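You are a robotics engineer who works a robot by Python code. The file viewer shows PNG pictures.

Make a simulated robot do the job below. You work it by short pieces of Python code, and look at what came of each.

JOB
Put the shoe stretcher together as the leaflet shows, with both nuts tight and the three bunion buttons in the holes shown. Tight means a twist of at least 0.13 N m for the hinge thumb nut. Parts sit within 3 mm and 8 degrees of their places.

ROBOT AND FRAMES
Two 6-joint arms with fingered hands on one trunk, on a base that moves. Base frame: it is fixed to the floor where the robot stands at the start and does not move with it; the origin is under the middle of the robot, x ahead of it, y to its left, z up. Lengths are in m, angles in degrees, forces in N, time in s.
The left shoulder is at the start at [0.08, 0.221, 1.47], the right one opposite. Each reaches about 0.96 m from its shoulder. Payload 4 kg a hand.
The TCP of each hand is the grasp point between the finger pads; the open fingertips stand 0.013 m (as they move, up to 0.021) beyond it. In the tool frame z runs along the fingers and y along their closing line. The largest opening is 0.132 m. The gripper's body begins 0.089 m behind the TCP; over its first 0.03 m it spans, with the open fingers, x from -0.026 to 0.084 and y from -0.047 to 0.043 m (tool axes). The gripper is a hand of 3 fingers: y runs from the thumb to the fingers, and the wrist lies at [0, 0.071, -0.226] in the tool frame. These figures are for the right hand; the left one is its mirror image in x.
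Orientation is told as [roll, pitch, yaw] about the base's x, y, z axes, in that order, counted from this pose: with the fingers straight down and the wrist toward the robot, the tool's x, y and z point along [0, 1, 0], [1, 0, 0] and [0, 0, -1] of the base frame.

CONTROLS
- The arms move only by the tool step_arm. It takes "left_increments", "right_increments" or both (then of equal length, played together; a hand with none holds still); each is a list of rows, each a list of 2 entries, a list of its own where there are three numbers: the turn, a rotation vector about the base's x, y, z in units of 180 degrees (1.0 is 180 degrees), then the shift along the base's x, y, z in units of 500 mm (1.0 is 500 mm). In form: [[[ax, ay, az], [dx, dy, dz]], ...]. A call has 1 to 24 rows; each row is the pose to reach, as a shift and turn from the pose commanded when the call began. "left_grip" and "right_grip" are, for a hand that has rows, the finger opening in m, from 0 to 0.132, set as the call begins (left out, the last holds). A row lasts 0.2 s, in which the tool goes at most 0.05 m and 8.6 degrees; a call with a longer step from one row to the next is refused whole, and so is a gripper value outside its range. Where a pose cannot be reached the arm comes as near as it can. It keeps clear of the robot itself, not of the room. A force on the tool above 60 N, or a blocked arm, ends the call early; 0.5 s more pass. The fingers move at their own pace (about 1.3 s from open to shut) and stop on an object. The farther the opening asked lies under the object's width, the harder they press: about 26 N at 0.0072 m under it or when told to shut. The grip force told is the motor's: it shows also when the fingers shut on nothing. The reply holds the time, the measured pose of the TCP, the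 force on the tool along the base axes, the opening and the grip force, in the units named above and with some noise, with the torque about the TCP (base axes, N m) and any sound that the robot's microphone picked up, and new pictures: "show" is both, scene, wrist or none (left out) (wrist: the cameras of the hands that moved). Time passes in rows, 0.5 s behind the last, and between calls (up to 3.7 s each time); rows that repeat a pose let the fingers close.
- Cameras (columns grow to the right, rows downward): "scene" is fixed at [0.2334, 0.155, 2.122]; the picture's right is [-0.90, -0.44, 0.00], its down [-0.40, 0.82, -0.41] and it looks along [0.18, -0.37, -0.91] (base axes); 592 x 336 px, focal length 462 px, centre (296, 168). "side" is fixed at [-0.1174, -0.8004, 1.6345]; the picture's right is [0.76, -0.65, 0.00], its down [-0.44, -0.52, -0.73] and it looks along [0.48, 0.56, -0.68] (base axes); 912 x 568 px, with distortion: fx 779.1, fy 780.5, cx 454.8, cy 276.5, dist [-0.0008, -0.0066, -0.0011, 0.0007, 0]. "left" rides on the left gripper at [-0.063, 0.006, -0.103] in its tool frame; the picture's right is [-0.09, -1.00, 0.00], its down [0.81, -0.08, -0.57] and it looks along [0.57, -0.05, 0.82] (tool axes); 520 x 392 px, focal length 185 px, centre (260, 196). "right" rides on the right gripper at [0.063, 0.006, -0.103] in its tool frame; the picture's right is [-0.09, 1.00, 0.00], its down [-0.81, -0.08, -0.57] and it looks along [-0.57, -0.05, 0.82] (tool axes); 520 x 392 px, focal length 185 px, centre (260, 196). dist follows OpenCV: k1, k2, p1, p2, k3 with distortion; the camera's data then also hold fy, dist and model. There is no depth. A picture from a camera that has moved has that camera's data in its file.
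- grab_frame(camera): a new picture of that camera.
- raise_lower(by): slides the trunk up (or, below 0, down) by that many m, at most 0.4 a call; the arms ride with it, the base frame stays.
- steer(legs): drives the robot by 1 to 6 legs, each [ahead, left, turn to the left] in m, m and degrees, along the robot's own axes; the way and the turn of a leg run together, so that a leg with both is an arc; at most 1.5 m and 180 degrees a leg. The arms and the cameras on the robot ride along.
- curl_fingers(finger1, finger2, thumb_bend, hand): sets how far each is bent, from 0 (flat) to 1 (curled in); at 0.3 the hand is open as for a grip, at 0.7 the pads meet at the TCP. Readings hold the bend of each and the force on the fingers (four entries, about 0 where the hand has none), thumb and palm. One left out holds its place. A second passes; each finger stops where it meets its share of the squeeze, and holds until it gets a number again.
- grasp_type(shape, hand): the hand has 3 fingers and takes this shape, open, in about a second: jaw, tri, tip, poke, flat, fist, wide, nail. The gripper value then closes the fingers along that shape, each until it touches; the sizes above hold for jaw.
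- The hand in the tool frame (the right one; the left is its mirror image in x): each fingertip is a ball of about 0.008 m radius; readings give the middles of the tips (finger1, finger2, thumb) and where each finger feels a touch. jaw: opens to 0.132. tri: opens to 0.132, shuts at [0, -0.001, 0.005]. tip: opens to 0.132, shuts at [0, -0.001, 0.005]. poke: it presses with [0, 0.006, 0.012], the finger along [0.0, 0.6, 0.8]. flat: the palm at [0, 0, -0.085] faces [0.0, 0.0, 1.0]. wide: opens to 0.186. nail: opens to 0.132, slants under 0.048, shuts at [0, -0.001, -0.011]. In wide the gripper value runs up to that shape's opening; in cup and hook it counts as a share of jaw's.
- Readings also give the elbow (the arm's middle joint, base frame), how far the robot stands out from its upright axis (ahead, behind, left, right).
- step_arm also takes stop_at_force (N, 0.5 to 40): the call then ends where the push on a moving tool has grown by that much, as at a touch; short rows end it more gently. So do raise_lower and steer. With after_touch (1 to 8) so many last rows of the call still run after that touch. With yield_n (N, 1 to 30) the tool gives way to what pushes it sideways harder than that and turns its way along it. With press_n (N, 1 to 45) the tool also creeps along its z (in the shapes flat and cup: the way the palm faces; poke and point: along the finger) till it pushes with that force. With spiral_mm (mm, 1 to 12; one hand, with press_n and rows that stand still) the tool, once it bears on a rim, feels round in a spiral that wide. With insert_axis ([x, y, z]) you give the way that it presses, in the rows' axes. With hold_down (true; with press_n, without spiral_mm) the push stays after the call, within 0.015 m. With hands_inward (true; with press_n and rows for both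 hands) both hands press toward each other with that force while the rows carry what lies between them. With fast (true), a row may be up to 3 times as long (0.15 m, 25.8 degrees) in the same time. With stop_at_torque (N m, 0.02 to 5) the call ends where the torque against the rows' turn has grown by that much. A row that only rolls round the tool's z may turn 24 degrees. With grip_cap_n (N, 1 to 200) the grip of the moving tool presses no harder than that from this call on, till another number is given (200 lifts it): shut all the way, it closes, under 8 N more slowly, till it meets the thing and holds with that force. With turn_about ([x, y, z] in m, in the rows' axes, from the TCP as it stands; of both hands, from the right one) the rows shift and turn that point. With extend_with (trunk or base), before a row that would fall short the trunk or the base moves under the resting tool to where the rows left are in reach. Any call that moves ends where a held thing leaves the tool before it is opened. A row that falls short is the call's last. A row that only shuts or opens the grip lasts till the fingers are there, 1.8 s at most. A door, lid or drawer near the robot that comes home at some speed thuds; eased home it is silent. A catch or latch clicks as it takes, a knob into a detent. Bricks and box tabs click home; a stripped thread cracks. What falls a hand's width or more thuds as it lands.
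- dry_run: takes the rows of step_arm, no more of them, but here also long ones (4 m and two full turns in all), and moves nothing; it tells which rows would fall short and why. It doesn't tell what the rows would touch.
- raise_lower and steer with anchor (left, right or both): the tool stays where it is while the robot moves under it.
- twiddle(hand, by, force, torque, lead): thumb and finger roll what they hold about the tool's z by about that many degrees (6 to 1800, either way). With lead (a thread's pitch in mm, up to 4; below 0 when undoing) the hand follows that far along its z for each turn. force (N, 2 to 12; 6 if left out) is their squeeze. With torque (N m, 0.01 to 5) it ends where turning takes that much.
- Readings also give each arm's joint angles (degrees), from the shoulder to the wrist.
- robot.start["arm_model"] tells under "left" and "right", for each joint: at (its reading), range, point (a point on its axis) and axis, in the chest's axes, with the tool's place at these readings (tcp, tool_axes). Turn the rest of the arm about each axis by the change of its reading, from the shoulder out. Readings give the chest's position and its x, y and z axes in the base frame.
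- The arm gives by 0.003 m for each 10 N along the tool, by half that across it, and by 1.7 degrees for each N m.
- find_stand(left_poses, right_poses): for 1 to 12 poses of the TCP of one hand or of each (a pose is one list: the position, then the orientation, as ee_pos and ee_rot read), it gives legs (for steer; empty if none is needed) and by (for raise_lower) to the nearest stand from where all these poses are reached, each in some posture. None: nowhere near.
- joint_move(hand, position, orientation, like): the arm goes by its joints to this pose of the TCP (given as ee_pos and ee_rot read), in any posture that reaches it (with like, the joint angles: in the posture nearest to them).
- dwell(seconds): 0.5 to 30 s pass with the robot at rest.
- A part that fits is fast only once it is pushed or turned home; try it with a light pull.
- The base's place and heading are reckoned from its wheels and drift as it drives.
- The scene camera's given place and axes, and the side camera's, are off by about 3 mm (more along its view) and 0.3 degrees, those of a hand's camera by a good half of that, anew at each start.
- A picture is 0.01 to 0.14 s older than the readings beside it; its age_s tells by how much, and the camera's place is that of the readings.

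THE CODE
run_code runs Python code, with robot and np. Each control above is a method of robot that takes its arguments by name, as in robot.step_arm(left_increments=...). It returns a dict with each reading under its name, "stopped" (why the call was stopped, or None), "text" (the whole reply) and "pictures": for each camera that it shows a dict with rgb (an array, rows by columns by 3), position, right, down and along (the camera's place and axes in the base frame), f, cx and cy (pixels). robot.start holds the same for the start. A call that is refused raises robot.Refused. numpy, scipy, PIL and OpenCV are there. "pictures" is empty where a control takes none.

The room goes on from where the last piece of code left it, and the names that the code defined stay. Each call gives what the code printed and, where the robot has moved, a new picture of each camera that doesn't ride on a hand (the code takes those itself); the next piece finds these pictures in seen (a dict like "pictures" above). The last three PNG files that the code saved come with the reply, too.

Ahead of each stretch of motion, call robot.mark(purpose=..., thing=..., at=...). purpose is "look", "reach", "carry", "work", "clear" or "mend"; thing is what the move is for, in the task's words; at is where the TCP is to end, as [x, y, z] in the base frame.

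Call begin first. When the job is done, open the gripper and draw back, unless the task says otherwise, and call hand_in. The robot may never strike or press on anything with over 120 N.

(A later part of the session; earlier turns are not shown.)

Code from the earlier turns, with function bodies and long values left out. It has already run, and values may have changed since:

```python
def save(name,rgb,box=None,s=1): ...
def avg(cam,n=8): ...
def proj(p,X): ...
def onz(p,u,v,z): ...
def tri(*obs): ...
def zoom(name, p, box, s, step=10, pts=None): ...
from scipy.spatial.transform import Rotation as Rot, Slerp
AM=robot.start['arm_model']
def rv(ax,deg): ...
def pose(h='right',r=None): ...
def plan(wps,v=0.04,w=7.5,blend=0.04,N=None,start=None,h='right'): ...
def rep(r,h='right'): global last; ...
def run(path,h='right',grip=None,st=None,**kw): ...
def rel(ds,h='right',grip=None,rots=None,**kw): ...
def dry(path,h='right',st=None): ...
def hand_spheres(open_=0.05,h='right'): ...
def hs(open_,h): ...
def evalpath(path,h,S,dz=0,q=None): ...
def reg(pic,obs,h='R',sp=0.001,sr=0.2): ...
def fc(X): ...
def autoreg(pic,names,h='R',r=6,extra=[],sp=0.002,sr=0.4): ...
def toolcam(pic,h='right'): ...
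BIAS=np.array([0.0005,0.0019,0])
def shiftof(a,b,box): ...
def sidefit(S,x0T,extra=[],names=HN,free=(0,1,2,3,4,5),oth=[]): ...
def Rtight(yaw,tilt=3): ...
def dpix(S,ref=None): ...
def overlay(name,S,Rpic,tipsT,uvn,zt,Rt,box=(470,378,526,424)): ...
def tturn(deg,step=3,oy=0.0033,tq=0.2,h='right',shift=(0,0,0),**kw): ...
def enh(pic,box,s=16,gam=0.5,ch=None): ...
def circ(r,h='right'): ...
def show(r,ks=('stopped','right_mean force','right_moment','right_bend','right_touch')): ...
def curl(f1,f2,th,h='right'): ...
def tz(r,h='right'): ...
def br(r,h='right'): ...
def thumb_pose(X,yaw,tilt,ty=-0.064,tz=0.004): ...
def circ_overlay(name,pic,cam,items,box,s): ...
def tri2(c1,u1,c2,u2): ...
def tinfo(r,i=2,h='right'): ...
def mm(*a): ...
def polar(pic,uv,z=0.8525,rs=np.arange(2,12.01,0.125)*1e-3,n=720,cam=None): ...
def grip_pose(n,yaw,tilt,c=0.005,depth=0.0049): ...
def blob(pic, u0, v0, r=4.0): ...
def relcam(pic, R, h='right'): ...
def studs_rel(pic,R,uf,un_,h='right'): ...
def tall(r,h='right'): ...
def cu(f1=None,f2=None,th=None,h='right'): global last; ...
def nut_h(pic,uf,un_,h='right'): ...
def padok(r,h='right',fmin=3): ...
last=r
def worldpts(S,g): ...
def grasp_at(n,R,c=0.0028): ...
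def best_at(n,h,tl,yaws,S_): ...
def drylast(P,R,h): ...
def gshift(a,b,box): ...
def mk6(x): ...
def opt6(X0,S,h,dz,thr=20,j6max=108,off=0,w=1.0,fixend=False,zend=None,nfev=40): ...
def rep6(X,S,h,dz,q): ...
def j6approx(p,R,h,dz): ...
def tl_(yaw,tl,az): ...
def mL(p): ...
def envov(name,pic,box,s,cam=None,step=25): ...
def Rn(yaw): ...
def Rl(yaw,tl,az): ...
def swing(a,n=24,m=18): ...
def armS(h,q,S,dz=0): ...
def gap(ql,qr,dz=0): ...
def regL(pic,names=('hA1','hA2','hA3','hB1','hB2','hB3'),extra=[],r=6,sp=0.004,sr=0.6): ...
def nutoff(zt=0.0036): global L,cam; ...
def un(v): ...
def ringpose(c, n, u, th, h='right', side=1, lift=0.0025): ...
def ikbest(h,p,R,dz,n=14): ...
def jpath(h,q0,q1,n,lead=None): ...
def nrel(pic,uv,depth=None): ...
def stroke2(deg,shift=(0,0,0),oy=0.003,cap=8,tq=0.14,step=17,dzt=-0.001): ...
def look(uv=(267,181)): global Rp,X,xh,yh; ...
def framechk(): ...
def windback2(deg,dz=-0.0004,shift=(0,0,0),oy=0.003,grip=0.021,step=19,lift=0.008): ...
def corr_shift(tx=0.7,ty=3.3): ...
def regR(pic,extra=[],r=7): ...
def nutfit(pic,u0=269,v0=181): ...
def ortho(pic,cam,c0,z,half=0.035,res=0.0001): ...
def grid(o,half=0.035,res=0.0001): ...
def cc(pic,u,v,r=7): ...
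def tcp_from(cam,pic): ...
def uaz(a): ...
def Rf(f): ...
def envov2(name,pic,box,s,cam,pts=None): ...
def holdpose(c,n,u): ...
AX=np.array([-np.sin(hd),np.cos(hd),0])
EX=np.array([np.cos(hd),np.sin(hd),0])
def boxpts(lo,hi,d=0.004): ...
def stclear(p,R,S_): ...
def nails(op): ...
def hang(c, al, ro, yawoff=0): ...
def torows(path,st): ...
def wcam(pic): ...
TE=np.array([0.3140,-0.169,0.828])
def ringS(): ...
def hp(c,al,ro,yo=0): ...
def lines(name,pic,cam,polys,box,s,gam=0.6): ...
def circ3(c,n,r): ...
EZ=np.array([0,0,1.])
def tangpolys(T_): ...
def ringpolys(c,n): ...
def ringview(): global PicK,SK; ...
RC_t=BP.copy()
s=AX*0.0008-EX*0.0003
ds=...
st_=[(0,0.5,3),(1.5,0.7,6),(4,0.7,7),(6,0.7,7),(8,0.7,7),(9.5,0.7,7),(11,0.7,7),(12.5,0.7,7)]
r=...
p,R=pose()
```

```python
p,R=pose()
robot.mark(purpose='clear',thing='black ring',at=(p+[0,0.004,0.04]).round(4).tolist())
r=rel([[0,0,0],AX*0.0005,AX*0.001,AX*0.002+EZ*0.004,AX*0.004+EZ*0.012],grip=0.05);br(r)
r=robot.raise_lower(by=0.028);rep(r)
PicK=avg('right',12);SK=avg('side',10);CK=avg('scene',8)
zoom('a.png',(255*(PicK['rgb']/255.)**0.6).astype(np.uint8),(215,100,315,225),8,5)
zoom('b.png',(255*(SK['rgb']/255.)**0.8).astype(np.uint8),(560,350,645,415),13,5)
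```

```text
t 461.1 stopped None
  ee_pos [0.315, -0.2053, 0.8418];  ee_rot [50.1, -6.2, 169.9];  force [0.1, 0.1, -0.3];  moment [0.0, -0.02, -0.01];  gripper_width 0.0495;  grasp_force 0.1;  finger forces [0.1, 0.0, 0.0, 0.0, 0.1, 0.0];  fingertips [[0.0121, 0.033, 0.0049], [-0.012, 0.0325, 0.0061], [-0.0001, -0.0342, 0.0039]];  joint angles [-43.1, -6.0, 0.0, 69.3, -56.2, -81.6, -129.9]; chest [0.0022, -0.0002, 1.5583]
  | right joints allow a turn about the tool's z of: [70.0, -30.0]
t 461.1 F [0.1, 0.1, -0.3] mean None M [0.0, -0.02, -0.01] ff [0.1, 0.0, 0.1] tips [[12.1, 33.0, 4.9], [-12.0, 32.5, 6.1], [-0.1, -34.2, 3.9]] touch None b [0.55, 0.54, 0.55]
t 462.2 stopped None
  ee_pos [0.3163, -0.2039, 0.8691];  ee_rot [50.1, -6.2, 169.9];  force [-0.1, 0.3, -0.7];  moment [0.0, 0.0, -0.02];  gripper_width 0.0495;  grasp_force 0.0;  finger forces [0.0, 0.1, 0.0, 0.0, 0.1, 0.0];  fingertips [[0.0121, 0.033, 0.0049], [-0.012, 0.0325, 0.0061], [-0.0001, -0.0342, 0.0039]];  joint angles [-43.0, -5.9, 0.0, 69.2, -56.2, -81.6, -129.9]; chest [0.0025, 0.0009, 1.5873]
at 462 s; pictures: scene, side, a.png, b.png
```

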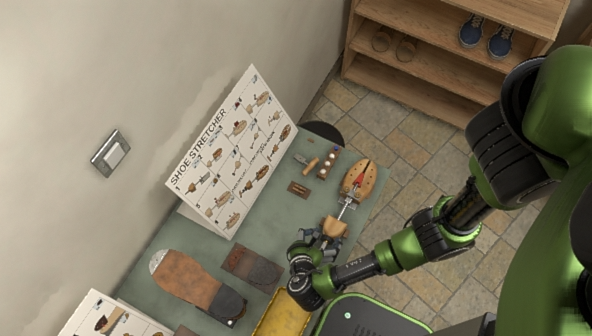

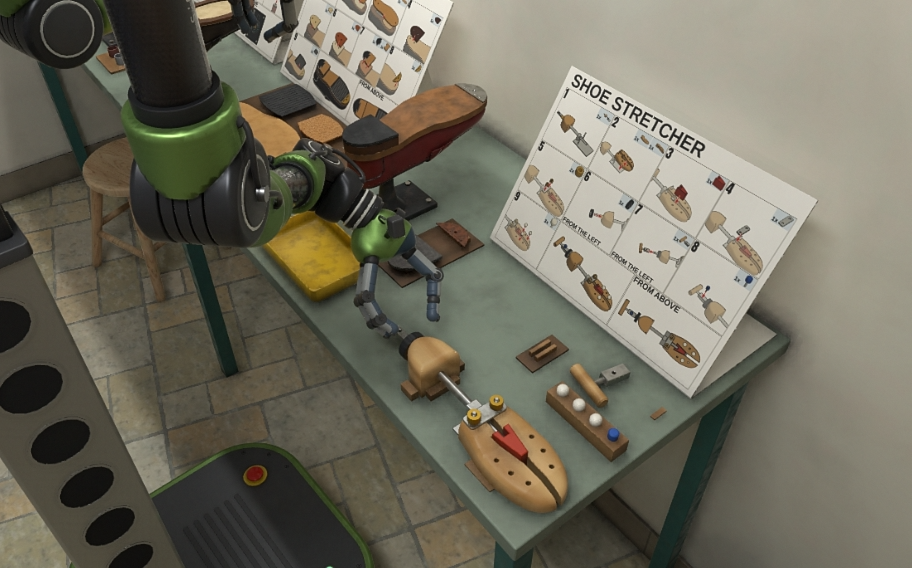

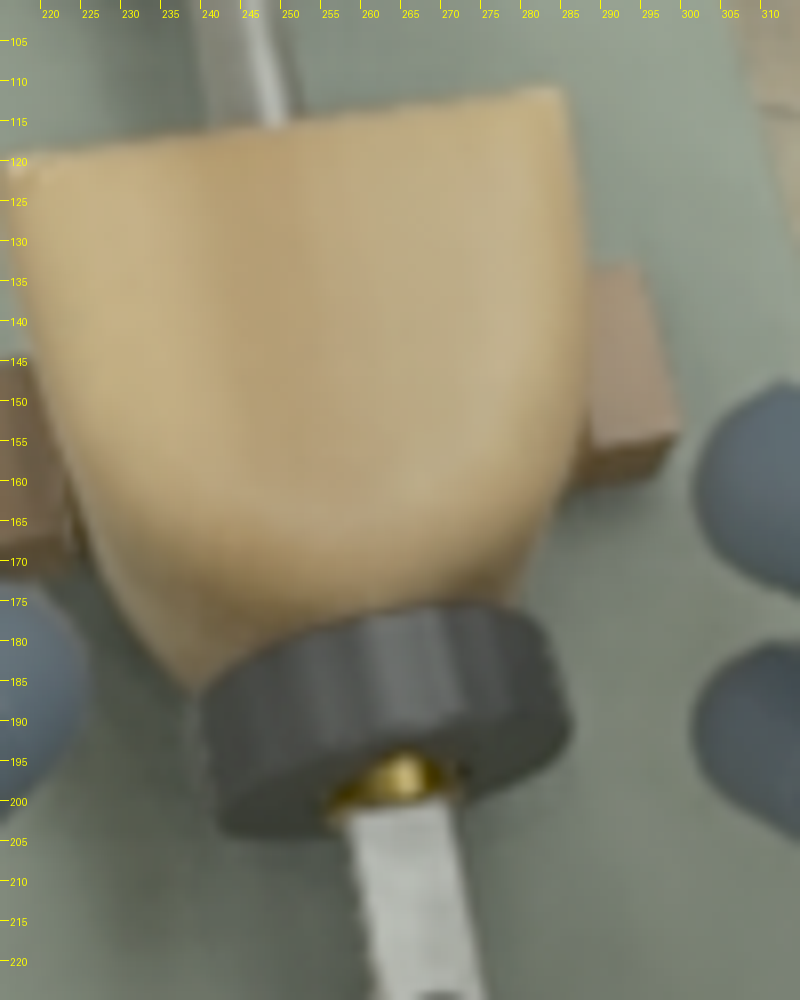

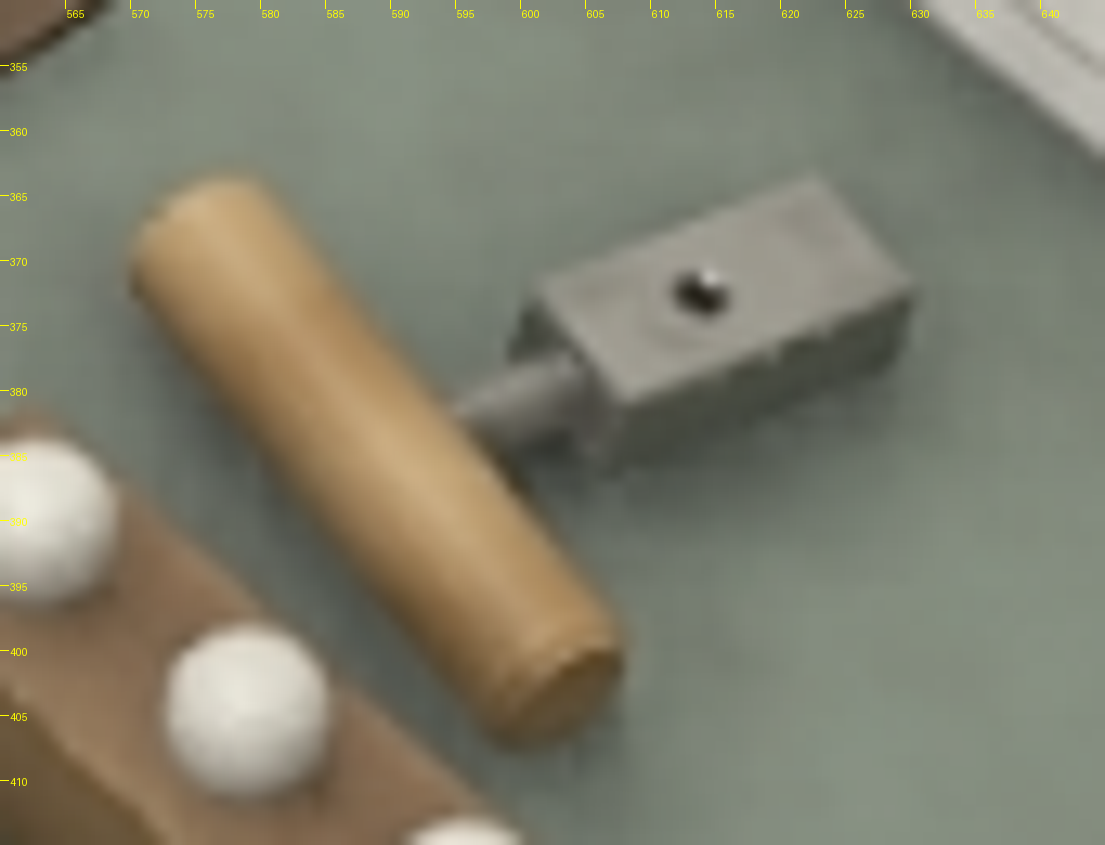

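```python
import inspect
S=avg('side',10); C=avg('scene',10)
save('a.png',S['rgb'],s=1.5)
zoom('b.png',S,(570,330,680,420),10,step=10)
print(proj(C,[0.48,-0.42,0.815]))
u,v=proj(C,[0.48,-0.42,0.815]).astype(int)
zoom('c.png',C,(u-45,v-40,u+45,v+40),12,step=10)
print(last['right_ee_pos'],last['right_ee_rot'],last['right_joint angles'])
```

```text
[305.5221 158.7487]
[0.3163, -0.2039, 0.8691] [50.1, -6.2, 169.9] [-43.0, -5.9, 0.0, 69.2, -56.2, -81.6, -129.9]
at 462 s; pictures: a.png, b.png, c.png
```

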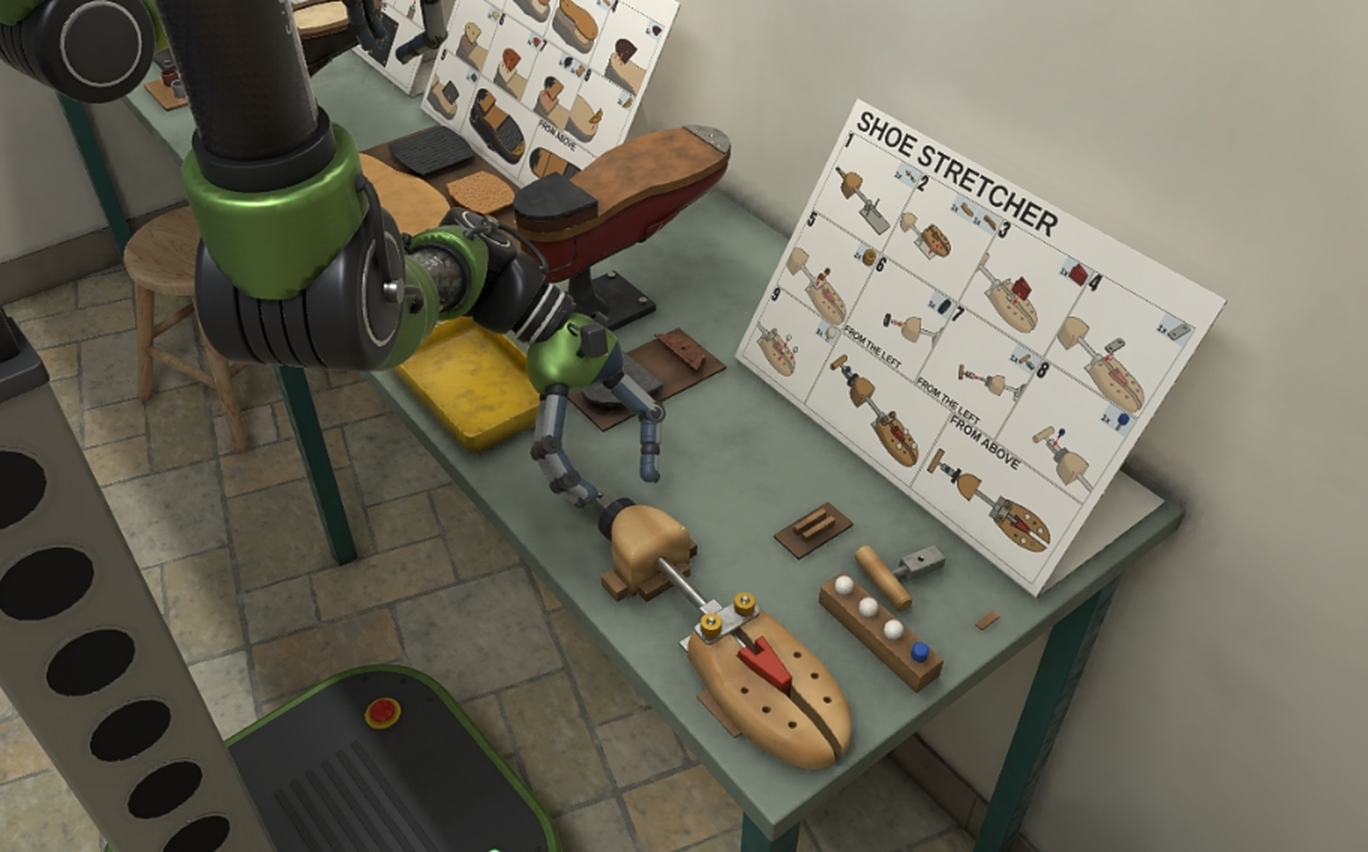

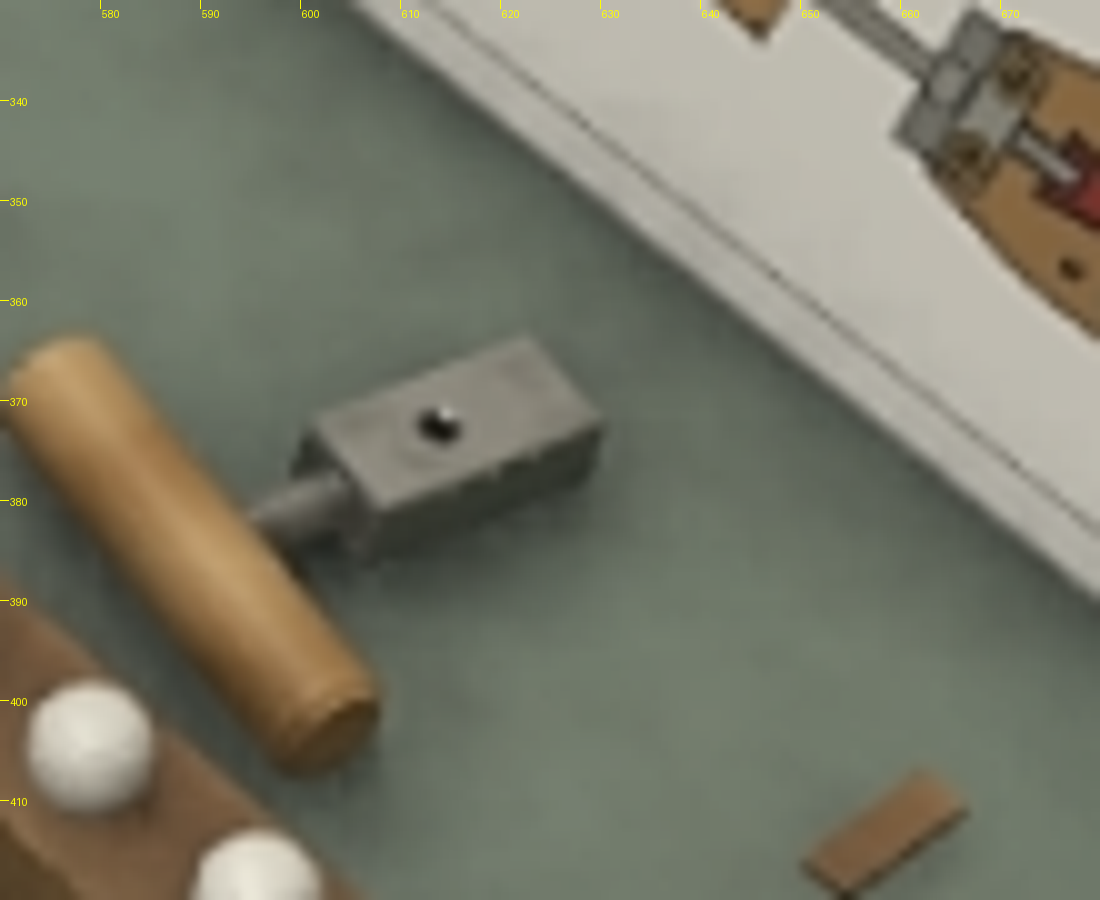

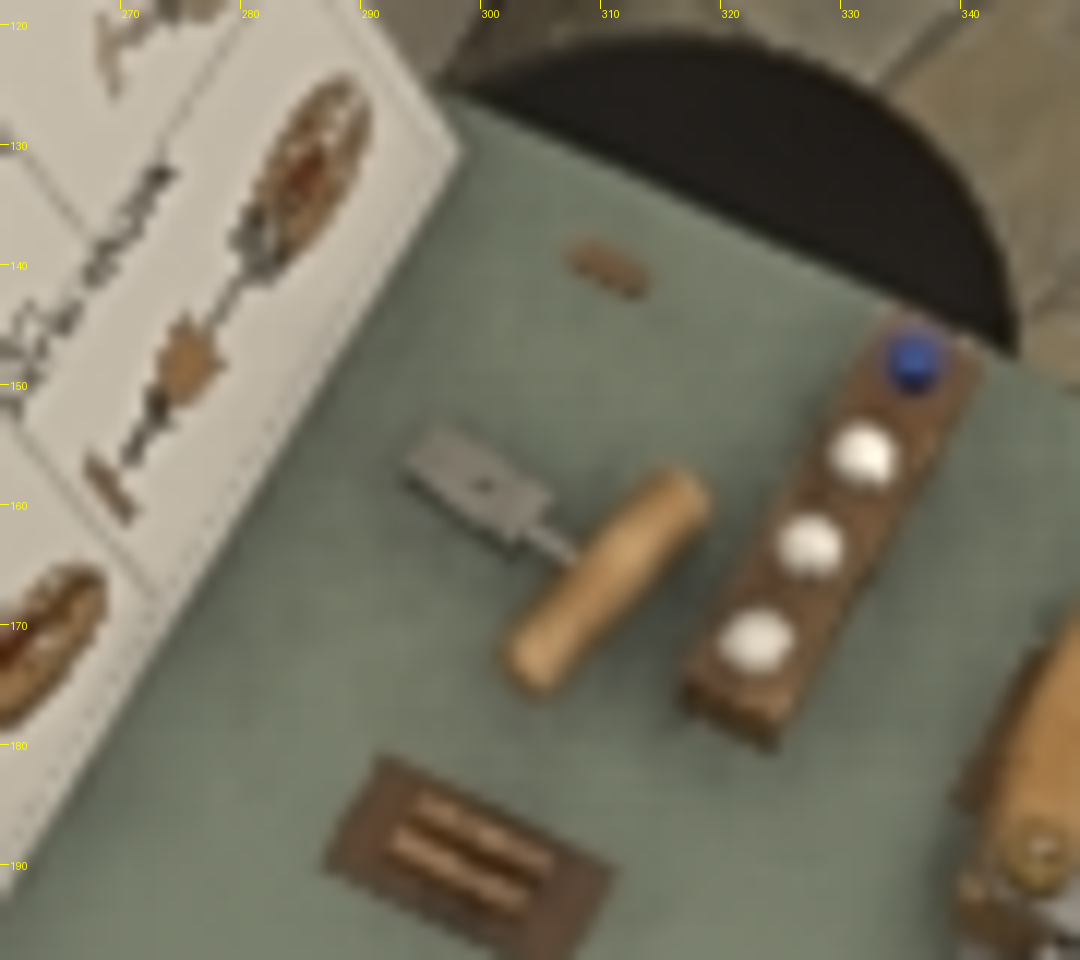

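```python
px={'m1':(622.6,363.4),'m2':(630.6,372),'r1':(601,372.3),'r2':(607.9,381),'hole':(613.9,372.4),'bm2':(629.0,378.0),'br2':(606.3,387.2)}
for z in (0.8135,0.8146,0.816):
    P={k:onz(S,*v,z) for k,v in px.items() if k[0]!='b'}
    print(z,{k:v.round(4).tolist() for k,v in P.items()})
    ax=(P['m1']+P['m2']-P['r1']-P['r2'])/2
    print(' len',np.linalg.norm(ax),'head',np.degrees(np.arctan2(ax[1],ax[0])),'w',np.linalg.norm(P['m1']-P['m2']),np.linalg.norm(P['r1']-P['r2']),'hole from mouth',np.dot((P['m1']+P['m2'])/2-P['hole'],ax/np.linalg.norm(ax)))
print(tri((S,613.9,372.4),(C,300.4,158.4)))
print(onz(S,629,378,0.802),onz(S,606.3,387.2,0.803))
print('tbar',onz(S,601.8+1.5,403.2,0.810),onz(S,575.5,367.5,0.810))
print('BIAS',BIAS, 'AX',AX,'TE',TE)
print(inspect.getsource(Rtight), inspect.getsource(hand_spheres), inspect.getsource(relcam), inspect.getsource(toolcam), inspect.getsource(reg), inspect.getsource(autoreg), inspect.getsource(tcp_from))
```

```text
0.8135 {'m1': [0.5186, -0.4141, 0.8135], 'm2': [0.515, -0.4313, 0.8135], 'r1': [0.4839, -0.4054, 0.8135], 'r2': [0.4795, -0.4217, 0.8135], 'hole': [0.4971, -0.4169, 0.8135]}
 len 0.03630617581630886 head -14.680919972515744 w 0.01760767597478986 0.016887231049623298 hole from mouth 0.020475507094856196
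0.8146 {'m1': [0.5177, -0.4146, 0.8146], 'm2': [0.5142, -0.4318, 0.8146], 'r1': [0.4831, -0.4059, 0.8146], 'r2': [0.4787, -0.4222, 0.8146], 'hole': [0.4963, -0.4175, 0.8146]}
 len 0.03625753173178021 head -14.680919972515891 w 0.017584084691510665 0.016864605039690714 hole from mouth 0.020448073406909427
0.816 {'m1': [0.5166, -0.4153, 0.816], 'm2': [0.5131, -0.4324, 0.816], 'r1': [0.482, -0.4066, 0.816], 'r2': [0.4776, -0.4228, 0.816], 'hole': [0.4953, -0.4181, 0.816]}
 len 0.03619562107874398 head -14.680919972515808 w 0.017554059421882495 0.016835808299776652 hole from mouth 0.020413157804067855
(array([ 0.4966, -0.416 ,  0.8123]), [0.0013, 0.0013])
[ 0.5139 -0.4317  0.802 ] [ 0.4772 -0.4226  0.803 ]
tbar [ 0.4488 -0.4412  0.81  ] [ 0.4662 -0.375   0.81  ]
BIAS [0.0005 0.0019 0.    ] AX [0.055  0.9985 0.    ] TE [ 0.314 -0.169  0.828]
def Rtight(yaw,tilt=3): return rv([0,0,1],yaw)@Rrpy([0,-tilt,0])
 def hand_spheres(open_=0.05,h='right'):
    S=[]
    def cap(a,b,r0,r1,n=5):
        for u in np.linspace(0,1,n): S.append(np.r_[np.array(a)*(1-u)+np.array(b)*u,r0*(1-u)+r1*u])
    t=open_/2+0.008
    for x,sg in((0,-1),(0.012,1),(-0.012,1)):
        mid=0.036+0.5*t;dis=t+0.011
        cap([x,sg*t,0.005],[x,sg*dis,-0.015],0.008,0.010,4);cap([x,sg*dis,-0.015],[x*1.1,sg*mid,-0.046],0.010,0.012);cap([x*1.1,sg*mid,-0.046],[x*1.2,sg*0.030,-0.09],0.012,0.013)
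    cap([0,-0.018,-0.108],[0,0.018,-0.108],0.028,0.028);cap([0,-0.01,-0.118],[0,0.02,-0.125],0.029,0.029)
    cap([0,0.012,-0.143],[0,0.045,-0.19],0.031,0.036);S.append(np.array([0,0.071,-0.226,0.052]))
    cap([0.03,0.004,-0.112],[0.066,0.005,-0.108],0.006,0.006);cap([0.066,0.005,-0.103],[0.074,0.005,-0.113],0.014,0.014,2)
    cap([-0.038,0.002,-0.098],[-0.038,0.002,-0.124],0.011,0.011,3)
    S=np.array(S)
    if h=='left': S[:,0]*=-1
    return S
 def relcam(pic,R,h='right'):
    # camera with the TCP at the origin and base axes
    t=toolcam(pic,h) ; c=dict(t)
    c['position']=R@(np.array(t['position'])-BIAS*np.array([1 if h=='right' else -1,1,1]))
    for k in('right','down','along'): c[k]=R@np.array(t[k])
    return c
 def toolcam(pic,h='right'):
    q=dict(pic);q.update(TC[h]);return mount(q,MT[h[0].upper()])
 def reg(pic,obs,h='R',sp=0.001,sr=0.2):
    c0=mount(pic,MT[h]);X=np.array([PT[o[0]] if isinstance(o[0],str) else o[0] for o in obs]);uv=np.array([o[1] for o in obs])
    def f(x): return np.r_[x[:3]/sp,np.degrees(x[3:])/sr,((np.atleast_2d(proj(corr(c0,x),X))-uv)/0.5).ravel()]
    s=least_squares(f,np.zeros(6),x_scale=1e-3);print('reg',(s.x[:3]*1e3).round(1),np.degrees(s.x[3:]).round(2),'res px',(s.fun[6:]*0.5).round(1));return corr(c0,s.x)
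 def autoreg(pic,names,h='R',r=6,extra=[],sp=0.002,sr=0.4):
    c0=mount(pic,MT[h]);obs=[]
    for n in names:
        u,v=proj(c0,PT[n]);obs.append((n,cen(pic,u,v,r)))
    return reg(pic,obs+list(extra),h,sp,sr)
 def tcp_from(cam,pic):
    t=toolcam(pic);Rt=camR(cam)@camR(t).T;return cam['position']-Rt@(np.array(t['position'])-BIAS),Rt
at 462 s; pictures: none, as the robot has not moved
```

```python
hh=-14.7
UH=np.array([np.cos(np.radians(hh)),np.sin(np.radians(hh)),0])
MO=np.array([0.5159,-0.4232,0.808])
def Rh(yaw,tilt=1.7,pitch=0):
    # pitch>0: tool -x side (mouth) goes down
    R=Rtight(yaw,tilt); return rv(R[:,1],pitch)@R
R_=Rh(75.3,1.7,1.7); print(R_.round(3))
pg=MO-UH*0.019; pg[2]=0.8155
print(ikbest('right',pg,R_,0))
for tilt in (1.7,5):
  for y in (-0.14,-0.18):
    print(tilt,y,ikbest('right',np.array([0.315,y,0.834]),Rh(-3.15,tilt),0), ikbest('right',np.array([0.315,y,0.834]),Rh(176.85,tilt),0))
print(ikbest('right',pg,Rh(255.3,1.7),0))
print(AM['right']['range'])
```

```text
[[-0.967  0.254 -0.021]
 [ 0.253  0.967  0.036]
 [ 0.03   0.03  -0.999]]
(np.float64(24.525838480007366), array([ 17.3514,  27.6547,   0.    ,  26.5258, -44.4023, -62.439 , -69.0666]))
1.7 -0.14 (np.float64(7.65293611027009), array([ -14.3109,   -5.7767,    0.    ,   76.3461,   11.28  , -107.3471,   17.2362])) (np.float64(40.34929012687587), array([ -25.891 ,  -22.7168,    0.    ,   90.2709,  -29.9731,  -36.8843, -131.6507]))
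1.7 -0.18 (np.float64(6.588733410244046), array([  -6.9507,   -6.8933,    0.    ,   77.4468,    6.6119, -108.4113,   10.03  ])) (np.float64(23.582650368777053), array([ -14.2262,  -24.5802,    0.    ,   91.4148,  -20.6015,  -31.5923, -148.4173]))
5 -0.14 (np.float64(10.381517702568644), array([ -15.0742,   -7.9104,    0.    ,   79.0464,   10.7309, -104.6185,   17.8007])) (np.float64(34.13746968148965), array([ -24.0824,  -21.362 ,    0.    ,   90.0079,  -24.3156,  -39.4173, -137.8625]))
5 -0.18 (np.float64(9.375394771688377), array([  -7.4088,   -9.0715,    0.    ,   80.1382,    6.301 , -105.6246,   10.3612])) (np.float64(18.579252753816917), array([ -13.0386,  -23.111 ,    0.    ,   91.1396,  -15.999 ,  -35.2689, -153.4207]))
(-99, None)
[[-107.0, 107.0], [-66.0, 124.0], [0.0, 0.0], [2.0, 147.0], [-164.0, 164.0], [-115.0, 115.0], [-172.0, 172.0]]
at 462 s; pictures: none, as the robot has not moved
```

```python
Rg=Rh(75.3,1.7,1.7)
p0,R0=pose()
Rm=Rot.from_matrix(R0); 
sl=Slerp([0,1],Rot.from_matrix([R0,Rg]))
pa=pg+np.array([0,0,0.035])
path=plan([(p0+np.array([0.012,0.012,0.05]),sl(0.06).as_matrix()),(np.array([0.45,-0.35,0.925]),sl(0.8).as_matrix()),(pa+np.array([0,0,0.03]),Rg),(pa,Rg)],v=0.04,w=7.5,blend=0.04)
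SS=hs(0.05,'right')
evalpath(path,'right',SS);print([np.round(stclear(p,R,SS)).tolist() for p,R in path]);print(len(path),dry(path))
```

```text
n 17 margin [31, 28, 27, 28, 28, 28, 28, 28, 28, 28, 28, 29, 30, 33, 37, 41, 43]
 clear [101, 105, 111, 118, 130, 147, 160, 168, 161, 153, 147, 135, 117, 93, 67, 49, 43] arm 101
[[19.0, 68.0], [43.0, 92.0], [43.0, 97.0], [40.0, 98.0], [38.0, 97.0], [43.0, 98.0], [52.0, 98.0], [60.0, 99.0], [68.0, 100.0], [78.0, 101.0], [91.0, 102.0], [106.0, 101.0], [124.0, 96.0], [145.0, 85.0], [170.0, 69.0], [179.0, 47.0], [174.0, 35.0]]
17 every row is in reach
at 462 s; pictures: scene, side
```

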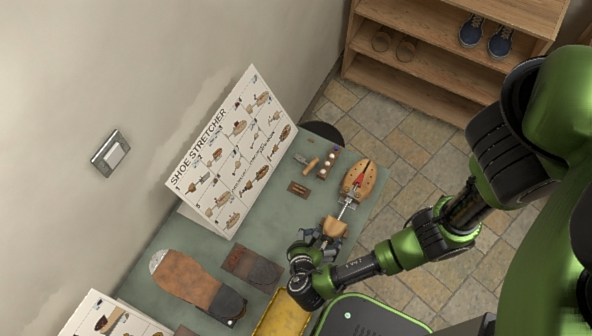

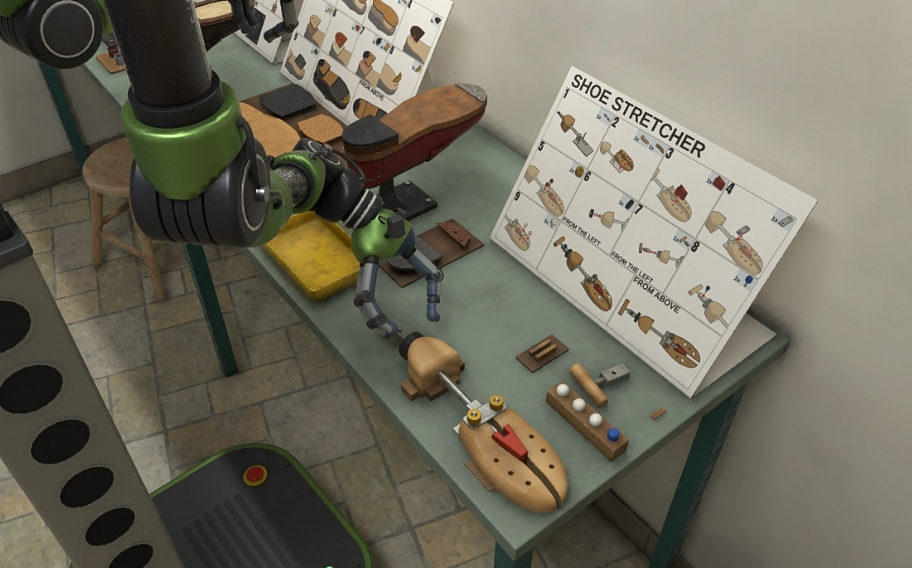

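```python
robot.mark(purpose='reach',thing='T-handle',at=pg.round(4).tolist())
run(path,grip=0.032)
P1=avg('right',8);S1=avg('side',8);pose1=pose()
def hpolys(M,U,Z=np.array([0,0,1.]),L=0.036,w=0.0172,h=0.012,sh=0.0205,tb=0.062):
    # M mouth centre, U direction out of the mouth
    U=un(U);V=un(np.cross(Z,U));Z=np.cross(U,V)
    top=[M+Z*h/2+V*a*w/2-U*b for a,b in((-1,0),(1,0),(1,L),(-1,L),(-1,0))]
    bot=[x-Z*h for x in top]
    out=[(top,(255,0,255)),(bot,(0,255,255)),(circ3(M-U*sh+Z*h/2,Z,0.0028),(255,0,255))]
    T=M-U*tb
    out+=[(circ3(T+V*0.035,V,0.008),(255,255,0)),(circ3(T-V*0.035,V,0.008),(255,255,0))]
    return out
UHp=un(UH+np.array([0,0,-0.03]))
cw=wcam(P1)
save('a.png',P1['rgb'],s=2)
lines('b.png',P1,cw,hpolys(MO,UHp),(200,160,340,290),8)
lines('c.png',S1,S1,hpolys(MO,UHp),(560,310,680,420),9)
```

```text
t 466.2 stopped None
  ee_pos [0.4964, -0.4197, 0.8504];  ee_rot [1.4, -1.8, 75.0];  force [-0.5, -0.1, 0.7];  moment [-0.03, 0.03, -0.02];  gripper_width 0.0337;  grasp_force 0.0;  finger forces [0.0, 0.0, 0.1, 0.0, 0.0, 0.0];  fingertips [[0.0117, 0.0247, 0.0045], [-0.0118, 0.0238, 0.0052], [0.0005, -0.0257, 0.004]];  joint angles [17.6, 18.2, 0.0, 50.0, -40.6, -72.4, -78.7]; chest [0.0026, 0.0003, 1.5866]
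  | right joints allow a turn about the tool's z of: [40.0, -70.0]
at 466 s; pictures: scene, side, a.png, b.png, c.png
```

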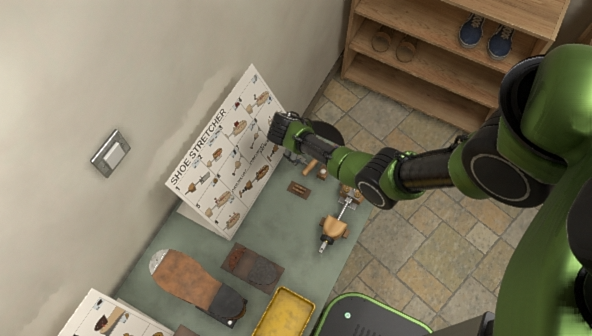

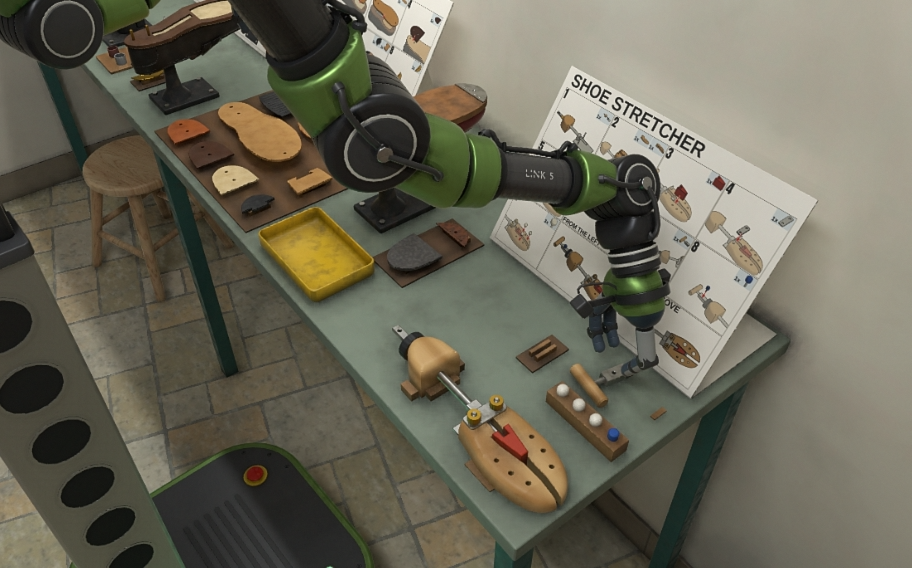

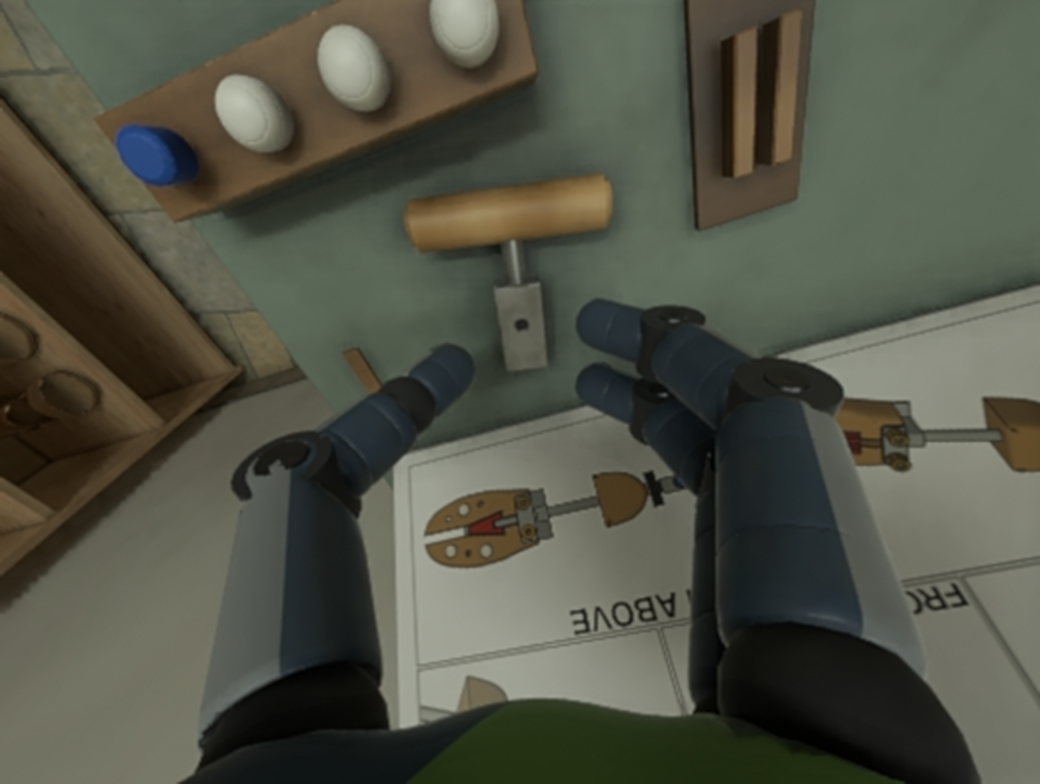

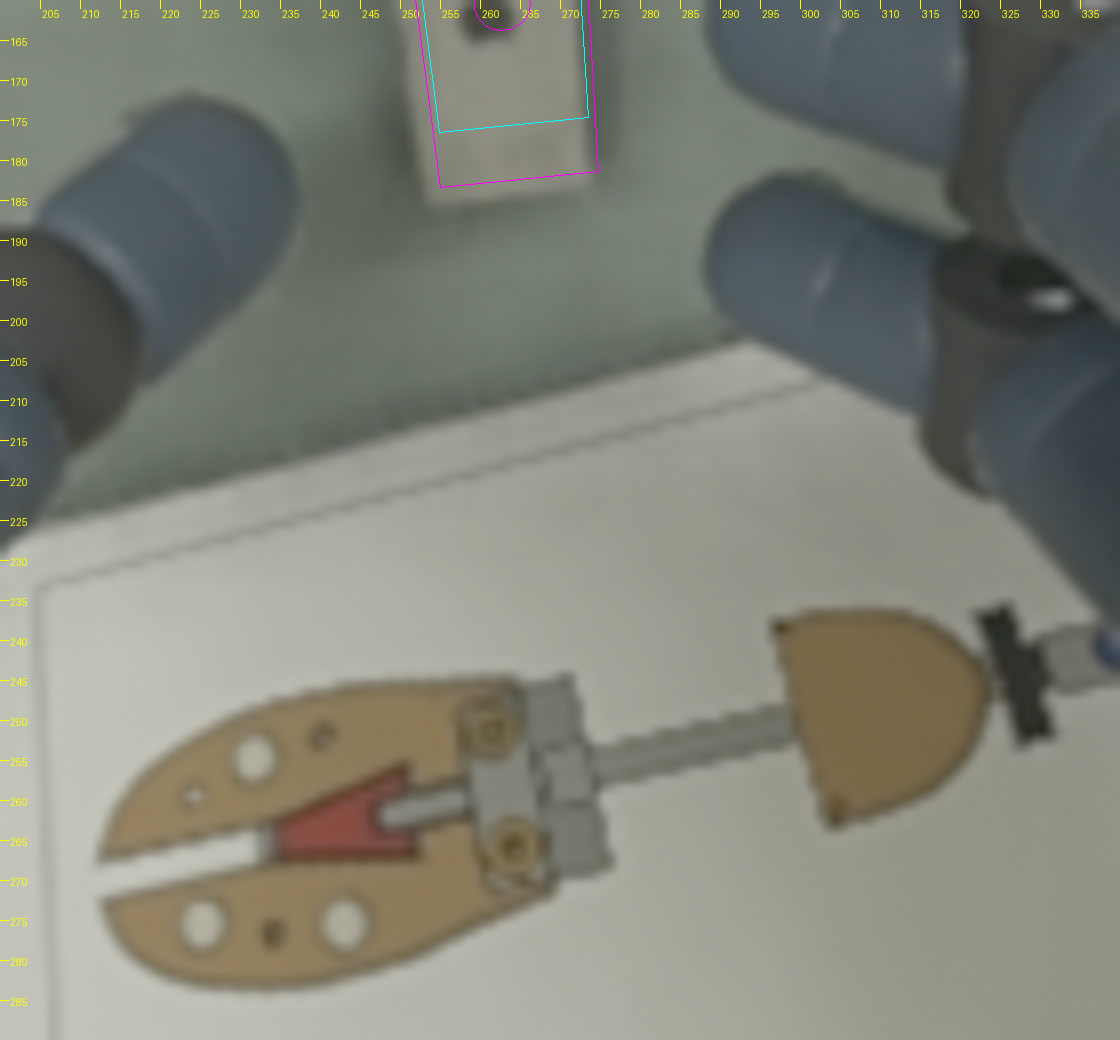

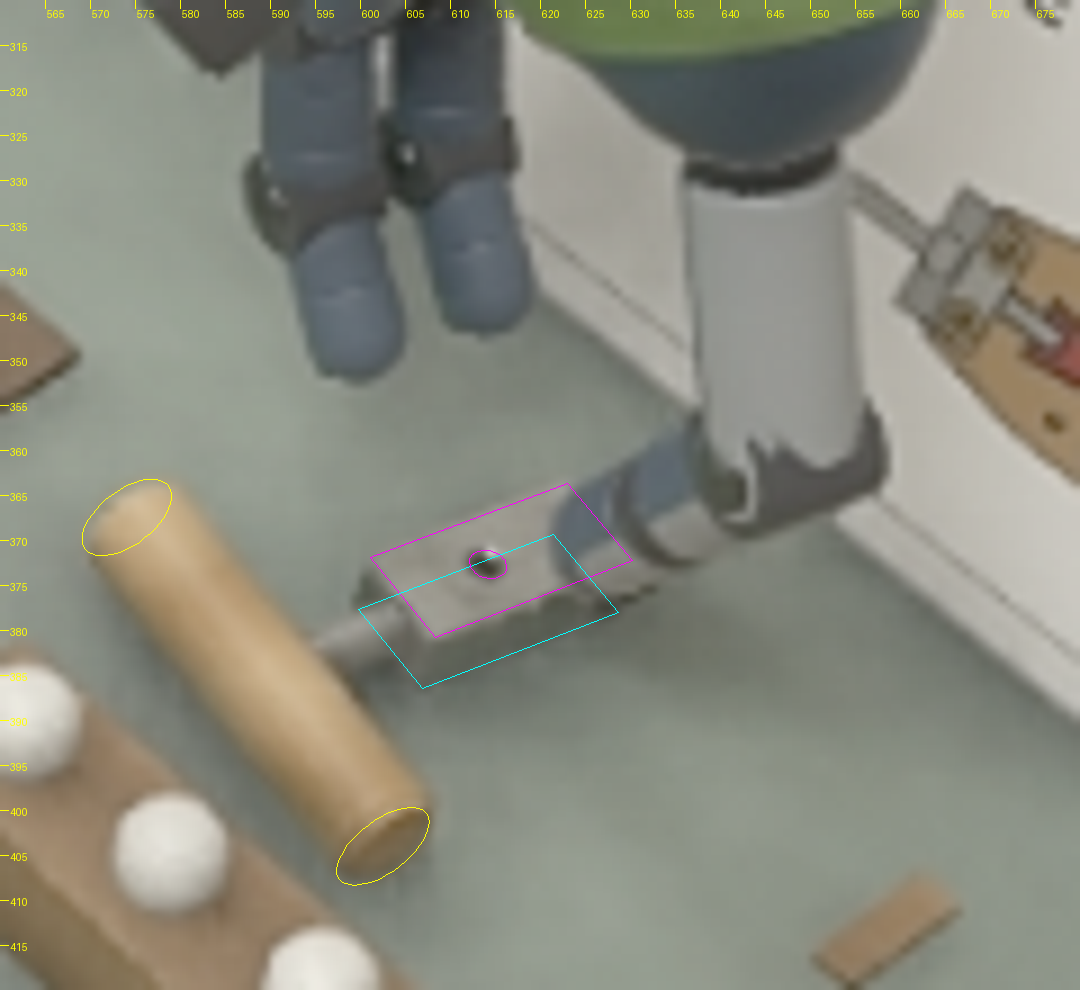

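```python
lines('a.png',P1,cw,hpolys(MO,UHp),(195,80,315,195),9)
zoom('b.png',P1,(235,130,290,195),16,step=5)
```

```text
at 466 s; pictures: a.png, b.png
```

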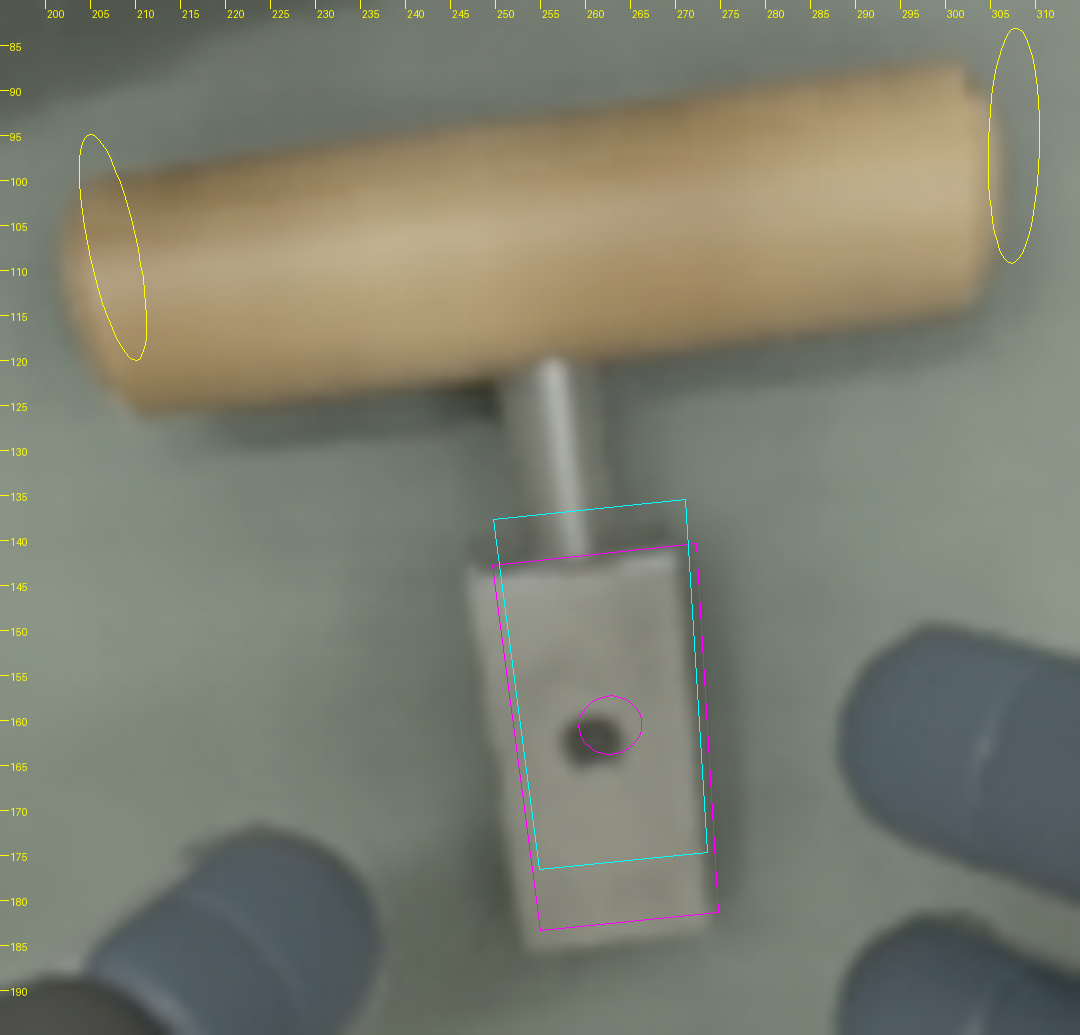

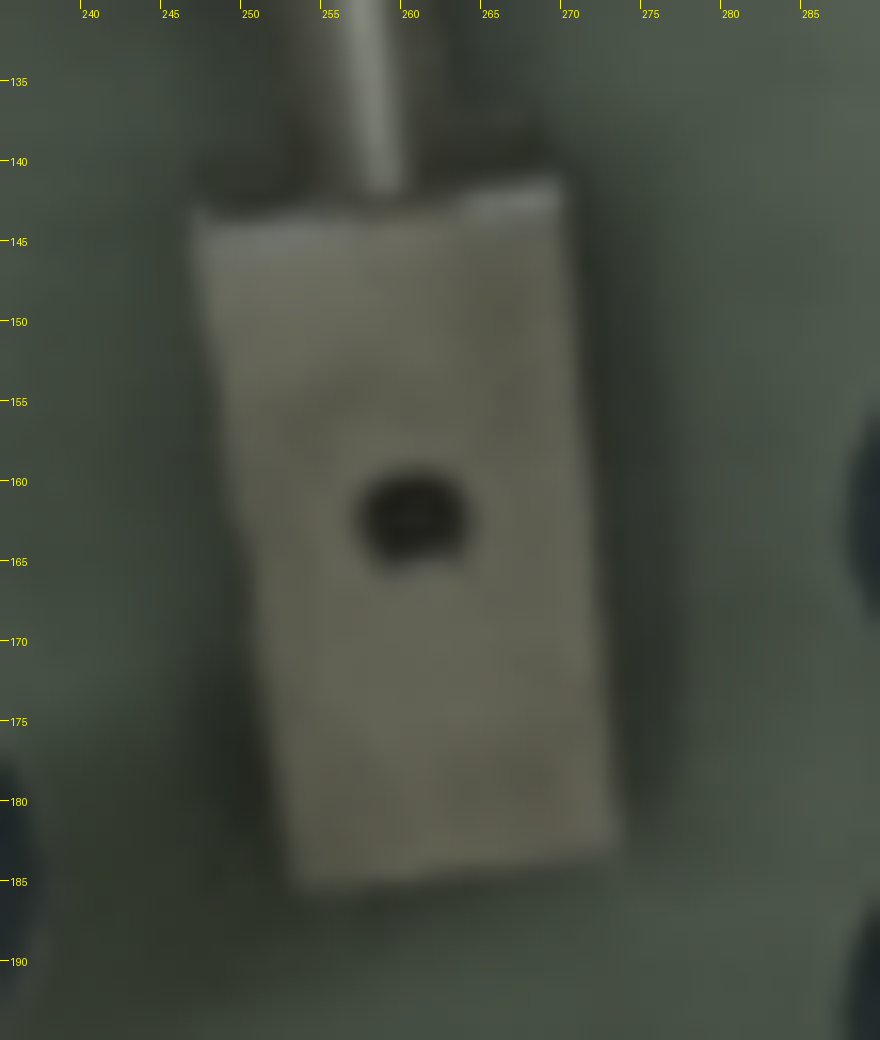

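```python
hp={'r2':(246.8,143.8,0.815),'r1':(270.2,141.4,0.815),'m2':(253.2,185.8,0.814),'m1':(273.8,183.2,0.814),'hole':(260.9,162.6,0.8146),'t2':(204.5,113,0.810),'t1':(303.5,101,0.810)}
P={k:onz(cw,*v) for k,v in hp.items()}
print({k:v.round(4).tolist() for k,v in P.items()})
ax=(P['m1']+P['m2']-P['r1']-P['r2'])/2;Mh=(P['m1']+P['m2'])/2
print(' len',np.linalg.norm(ax),'head',np.degrees(np.arctan2(ax[1],ax[0])),'w',np.linalg.norm(P['m1']-P['m2']),np.linalg.norm(P['r1']-P['r2']),'hole from mouth',np.dot(Mh-P['hole'],un(ax)),'T',np.dot(Mh-(P['t1']+P['t2'])/2,un(ax)),np.linalg.norm(P['t1']-P['t2']),np.degrees(np.arctan2(*(P['t1']-P['t2'])[1::-1])))
p,R=pose();print('mouth',Mh,'tool',(R.T@(Mh-p)*1e3).round(1),'hole',(R.T@(P['hole']-p)*1e3).round(1))
print(tri((S,613.9,372.4),(cw,260.9,162.6)))
for k,(a,b) in {'m1':((622.6,363.4),(273.8,183.2)),'m2':((630.6,372),(253.2,185.8)),'r1':((601,372.3),(270.2,141.4)),'r2':((607.9,381),(246.8,143.8))}.items(): print(k,tri((S,*a),(cw,*b)))
# fingertip check in the hand picture
ft=np.array(last['right_fingertips']);print(proj(cw,ft@R.T+p))
circ_overlay('a.png',P1,cw,[('ball',x@R.T+p,0.008) for x in ft],(190,135,330,225),8)
```

```text
{'r2': [0.479, -0.4247, 0.815], 'r1': [0.4836, -0.4076, 0.815], 'm2': [0.5155, -0.4339, 0.814], 'm1': [0.5196, -0.4163, 0.814], 'hole': [0.4973, -0.4201, 0.8146], 't2': [0.4492, -0.4451, 0.81], 't1': [0.4665, -0.3769, 0.81]}
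 len 0.037372431608490436 head -13.844225394868875 w 0.018082829448091708 0.017758552742352576 hole from mouth 0.02087657522511987 T 0.061191634876086774 0.07041697811317092 75.76472921881579
mouth [ 0.5176 -0.4251  0.814 ] tool [-22.7  -0.9  35.8] hole [-1.9 -1.2 35.7]
(array([ 0.495 , -0.4192,  0.8177]), [0.001, 0.001])
m1 (array([ 0.517 , -0.4157,  0.8169]), [0.0009, 0.0009])
m2 (array([ 0.5131, -0.433 ,  0.8171]), [0.0007, 0.0007])
r1 (array([ 0.4825, -0.4071,  0.8163]), [0.0008, 0.0008])
r2 (array([ 0.4775, -0.4238,  0.8174]), [0.0009, 0.0009])
[[300.8837 160.5598]
 [298.2404 191.5004]
 [224.1597 182.8926]]
at 466 s; pictures: a.png
```

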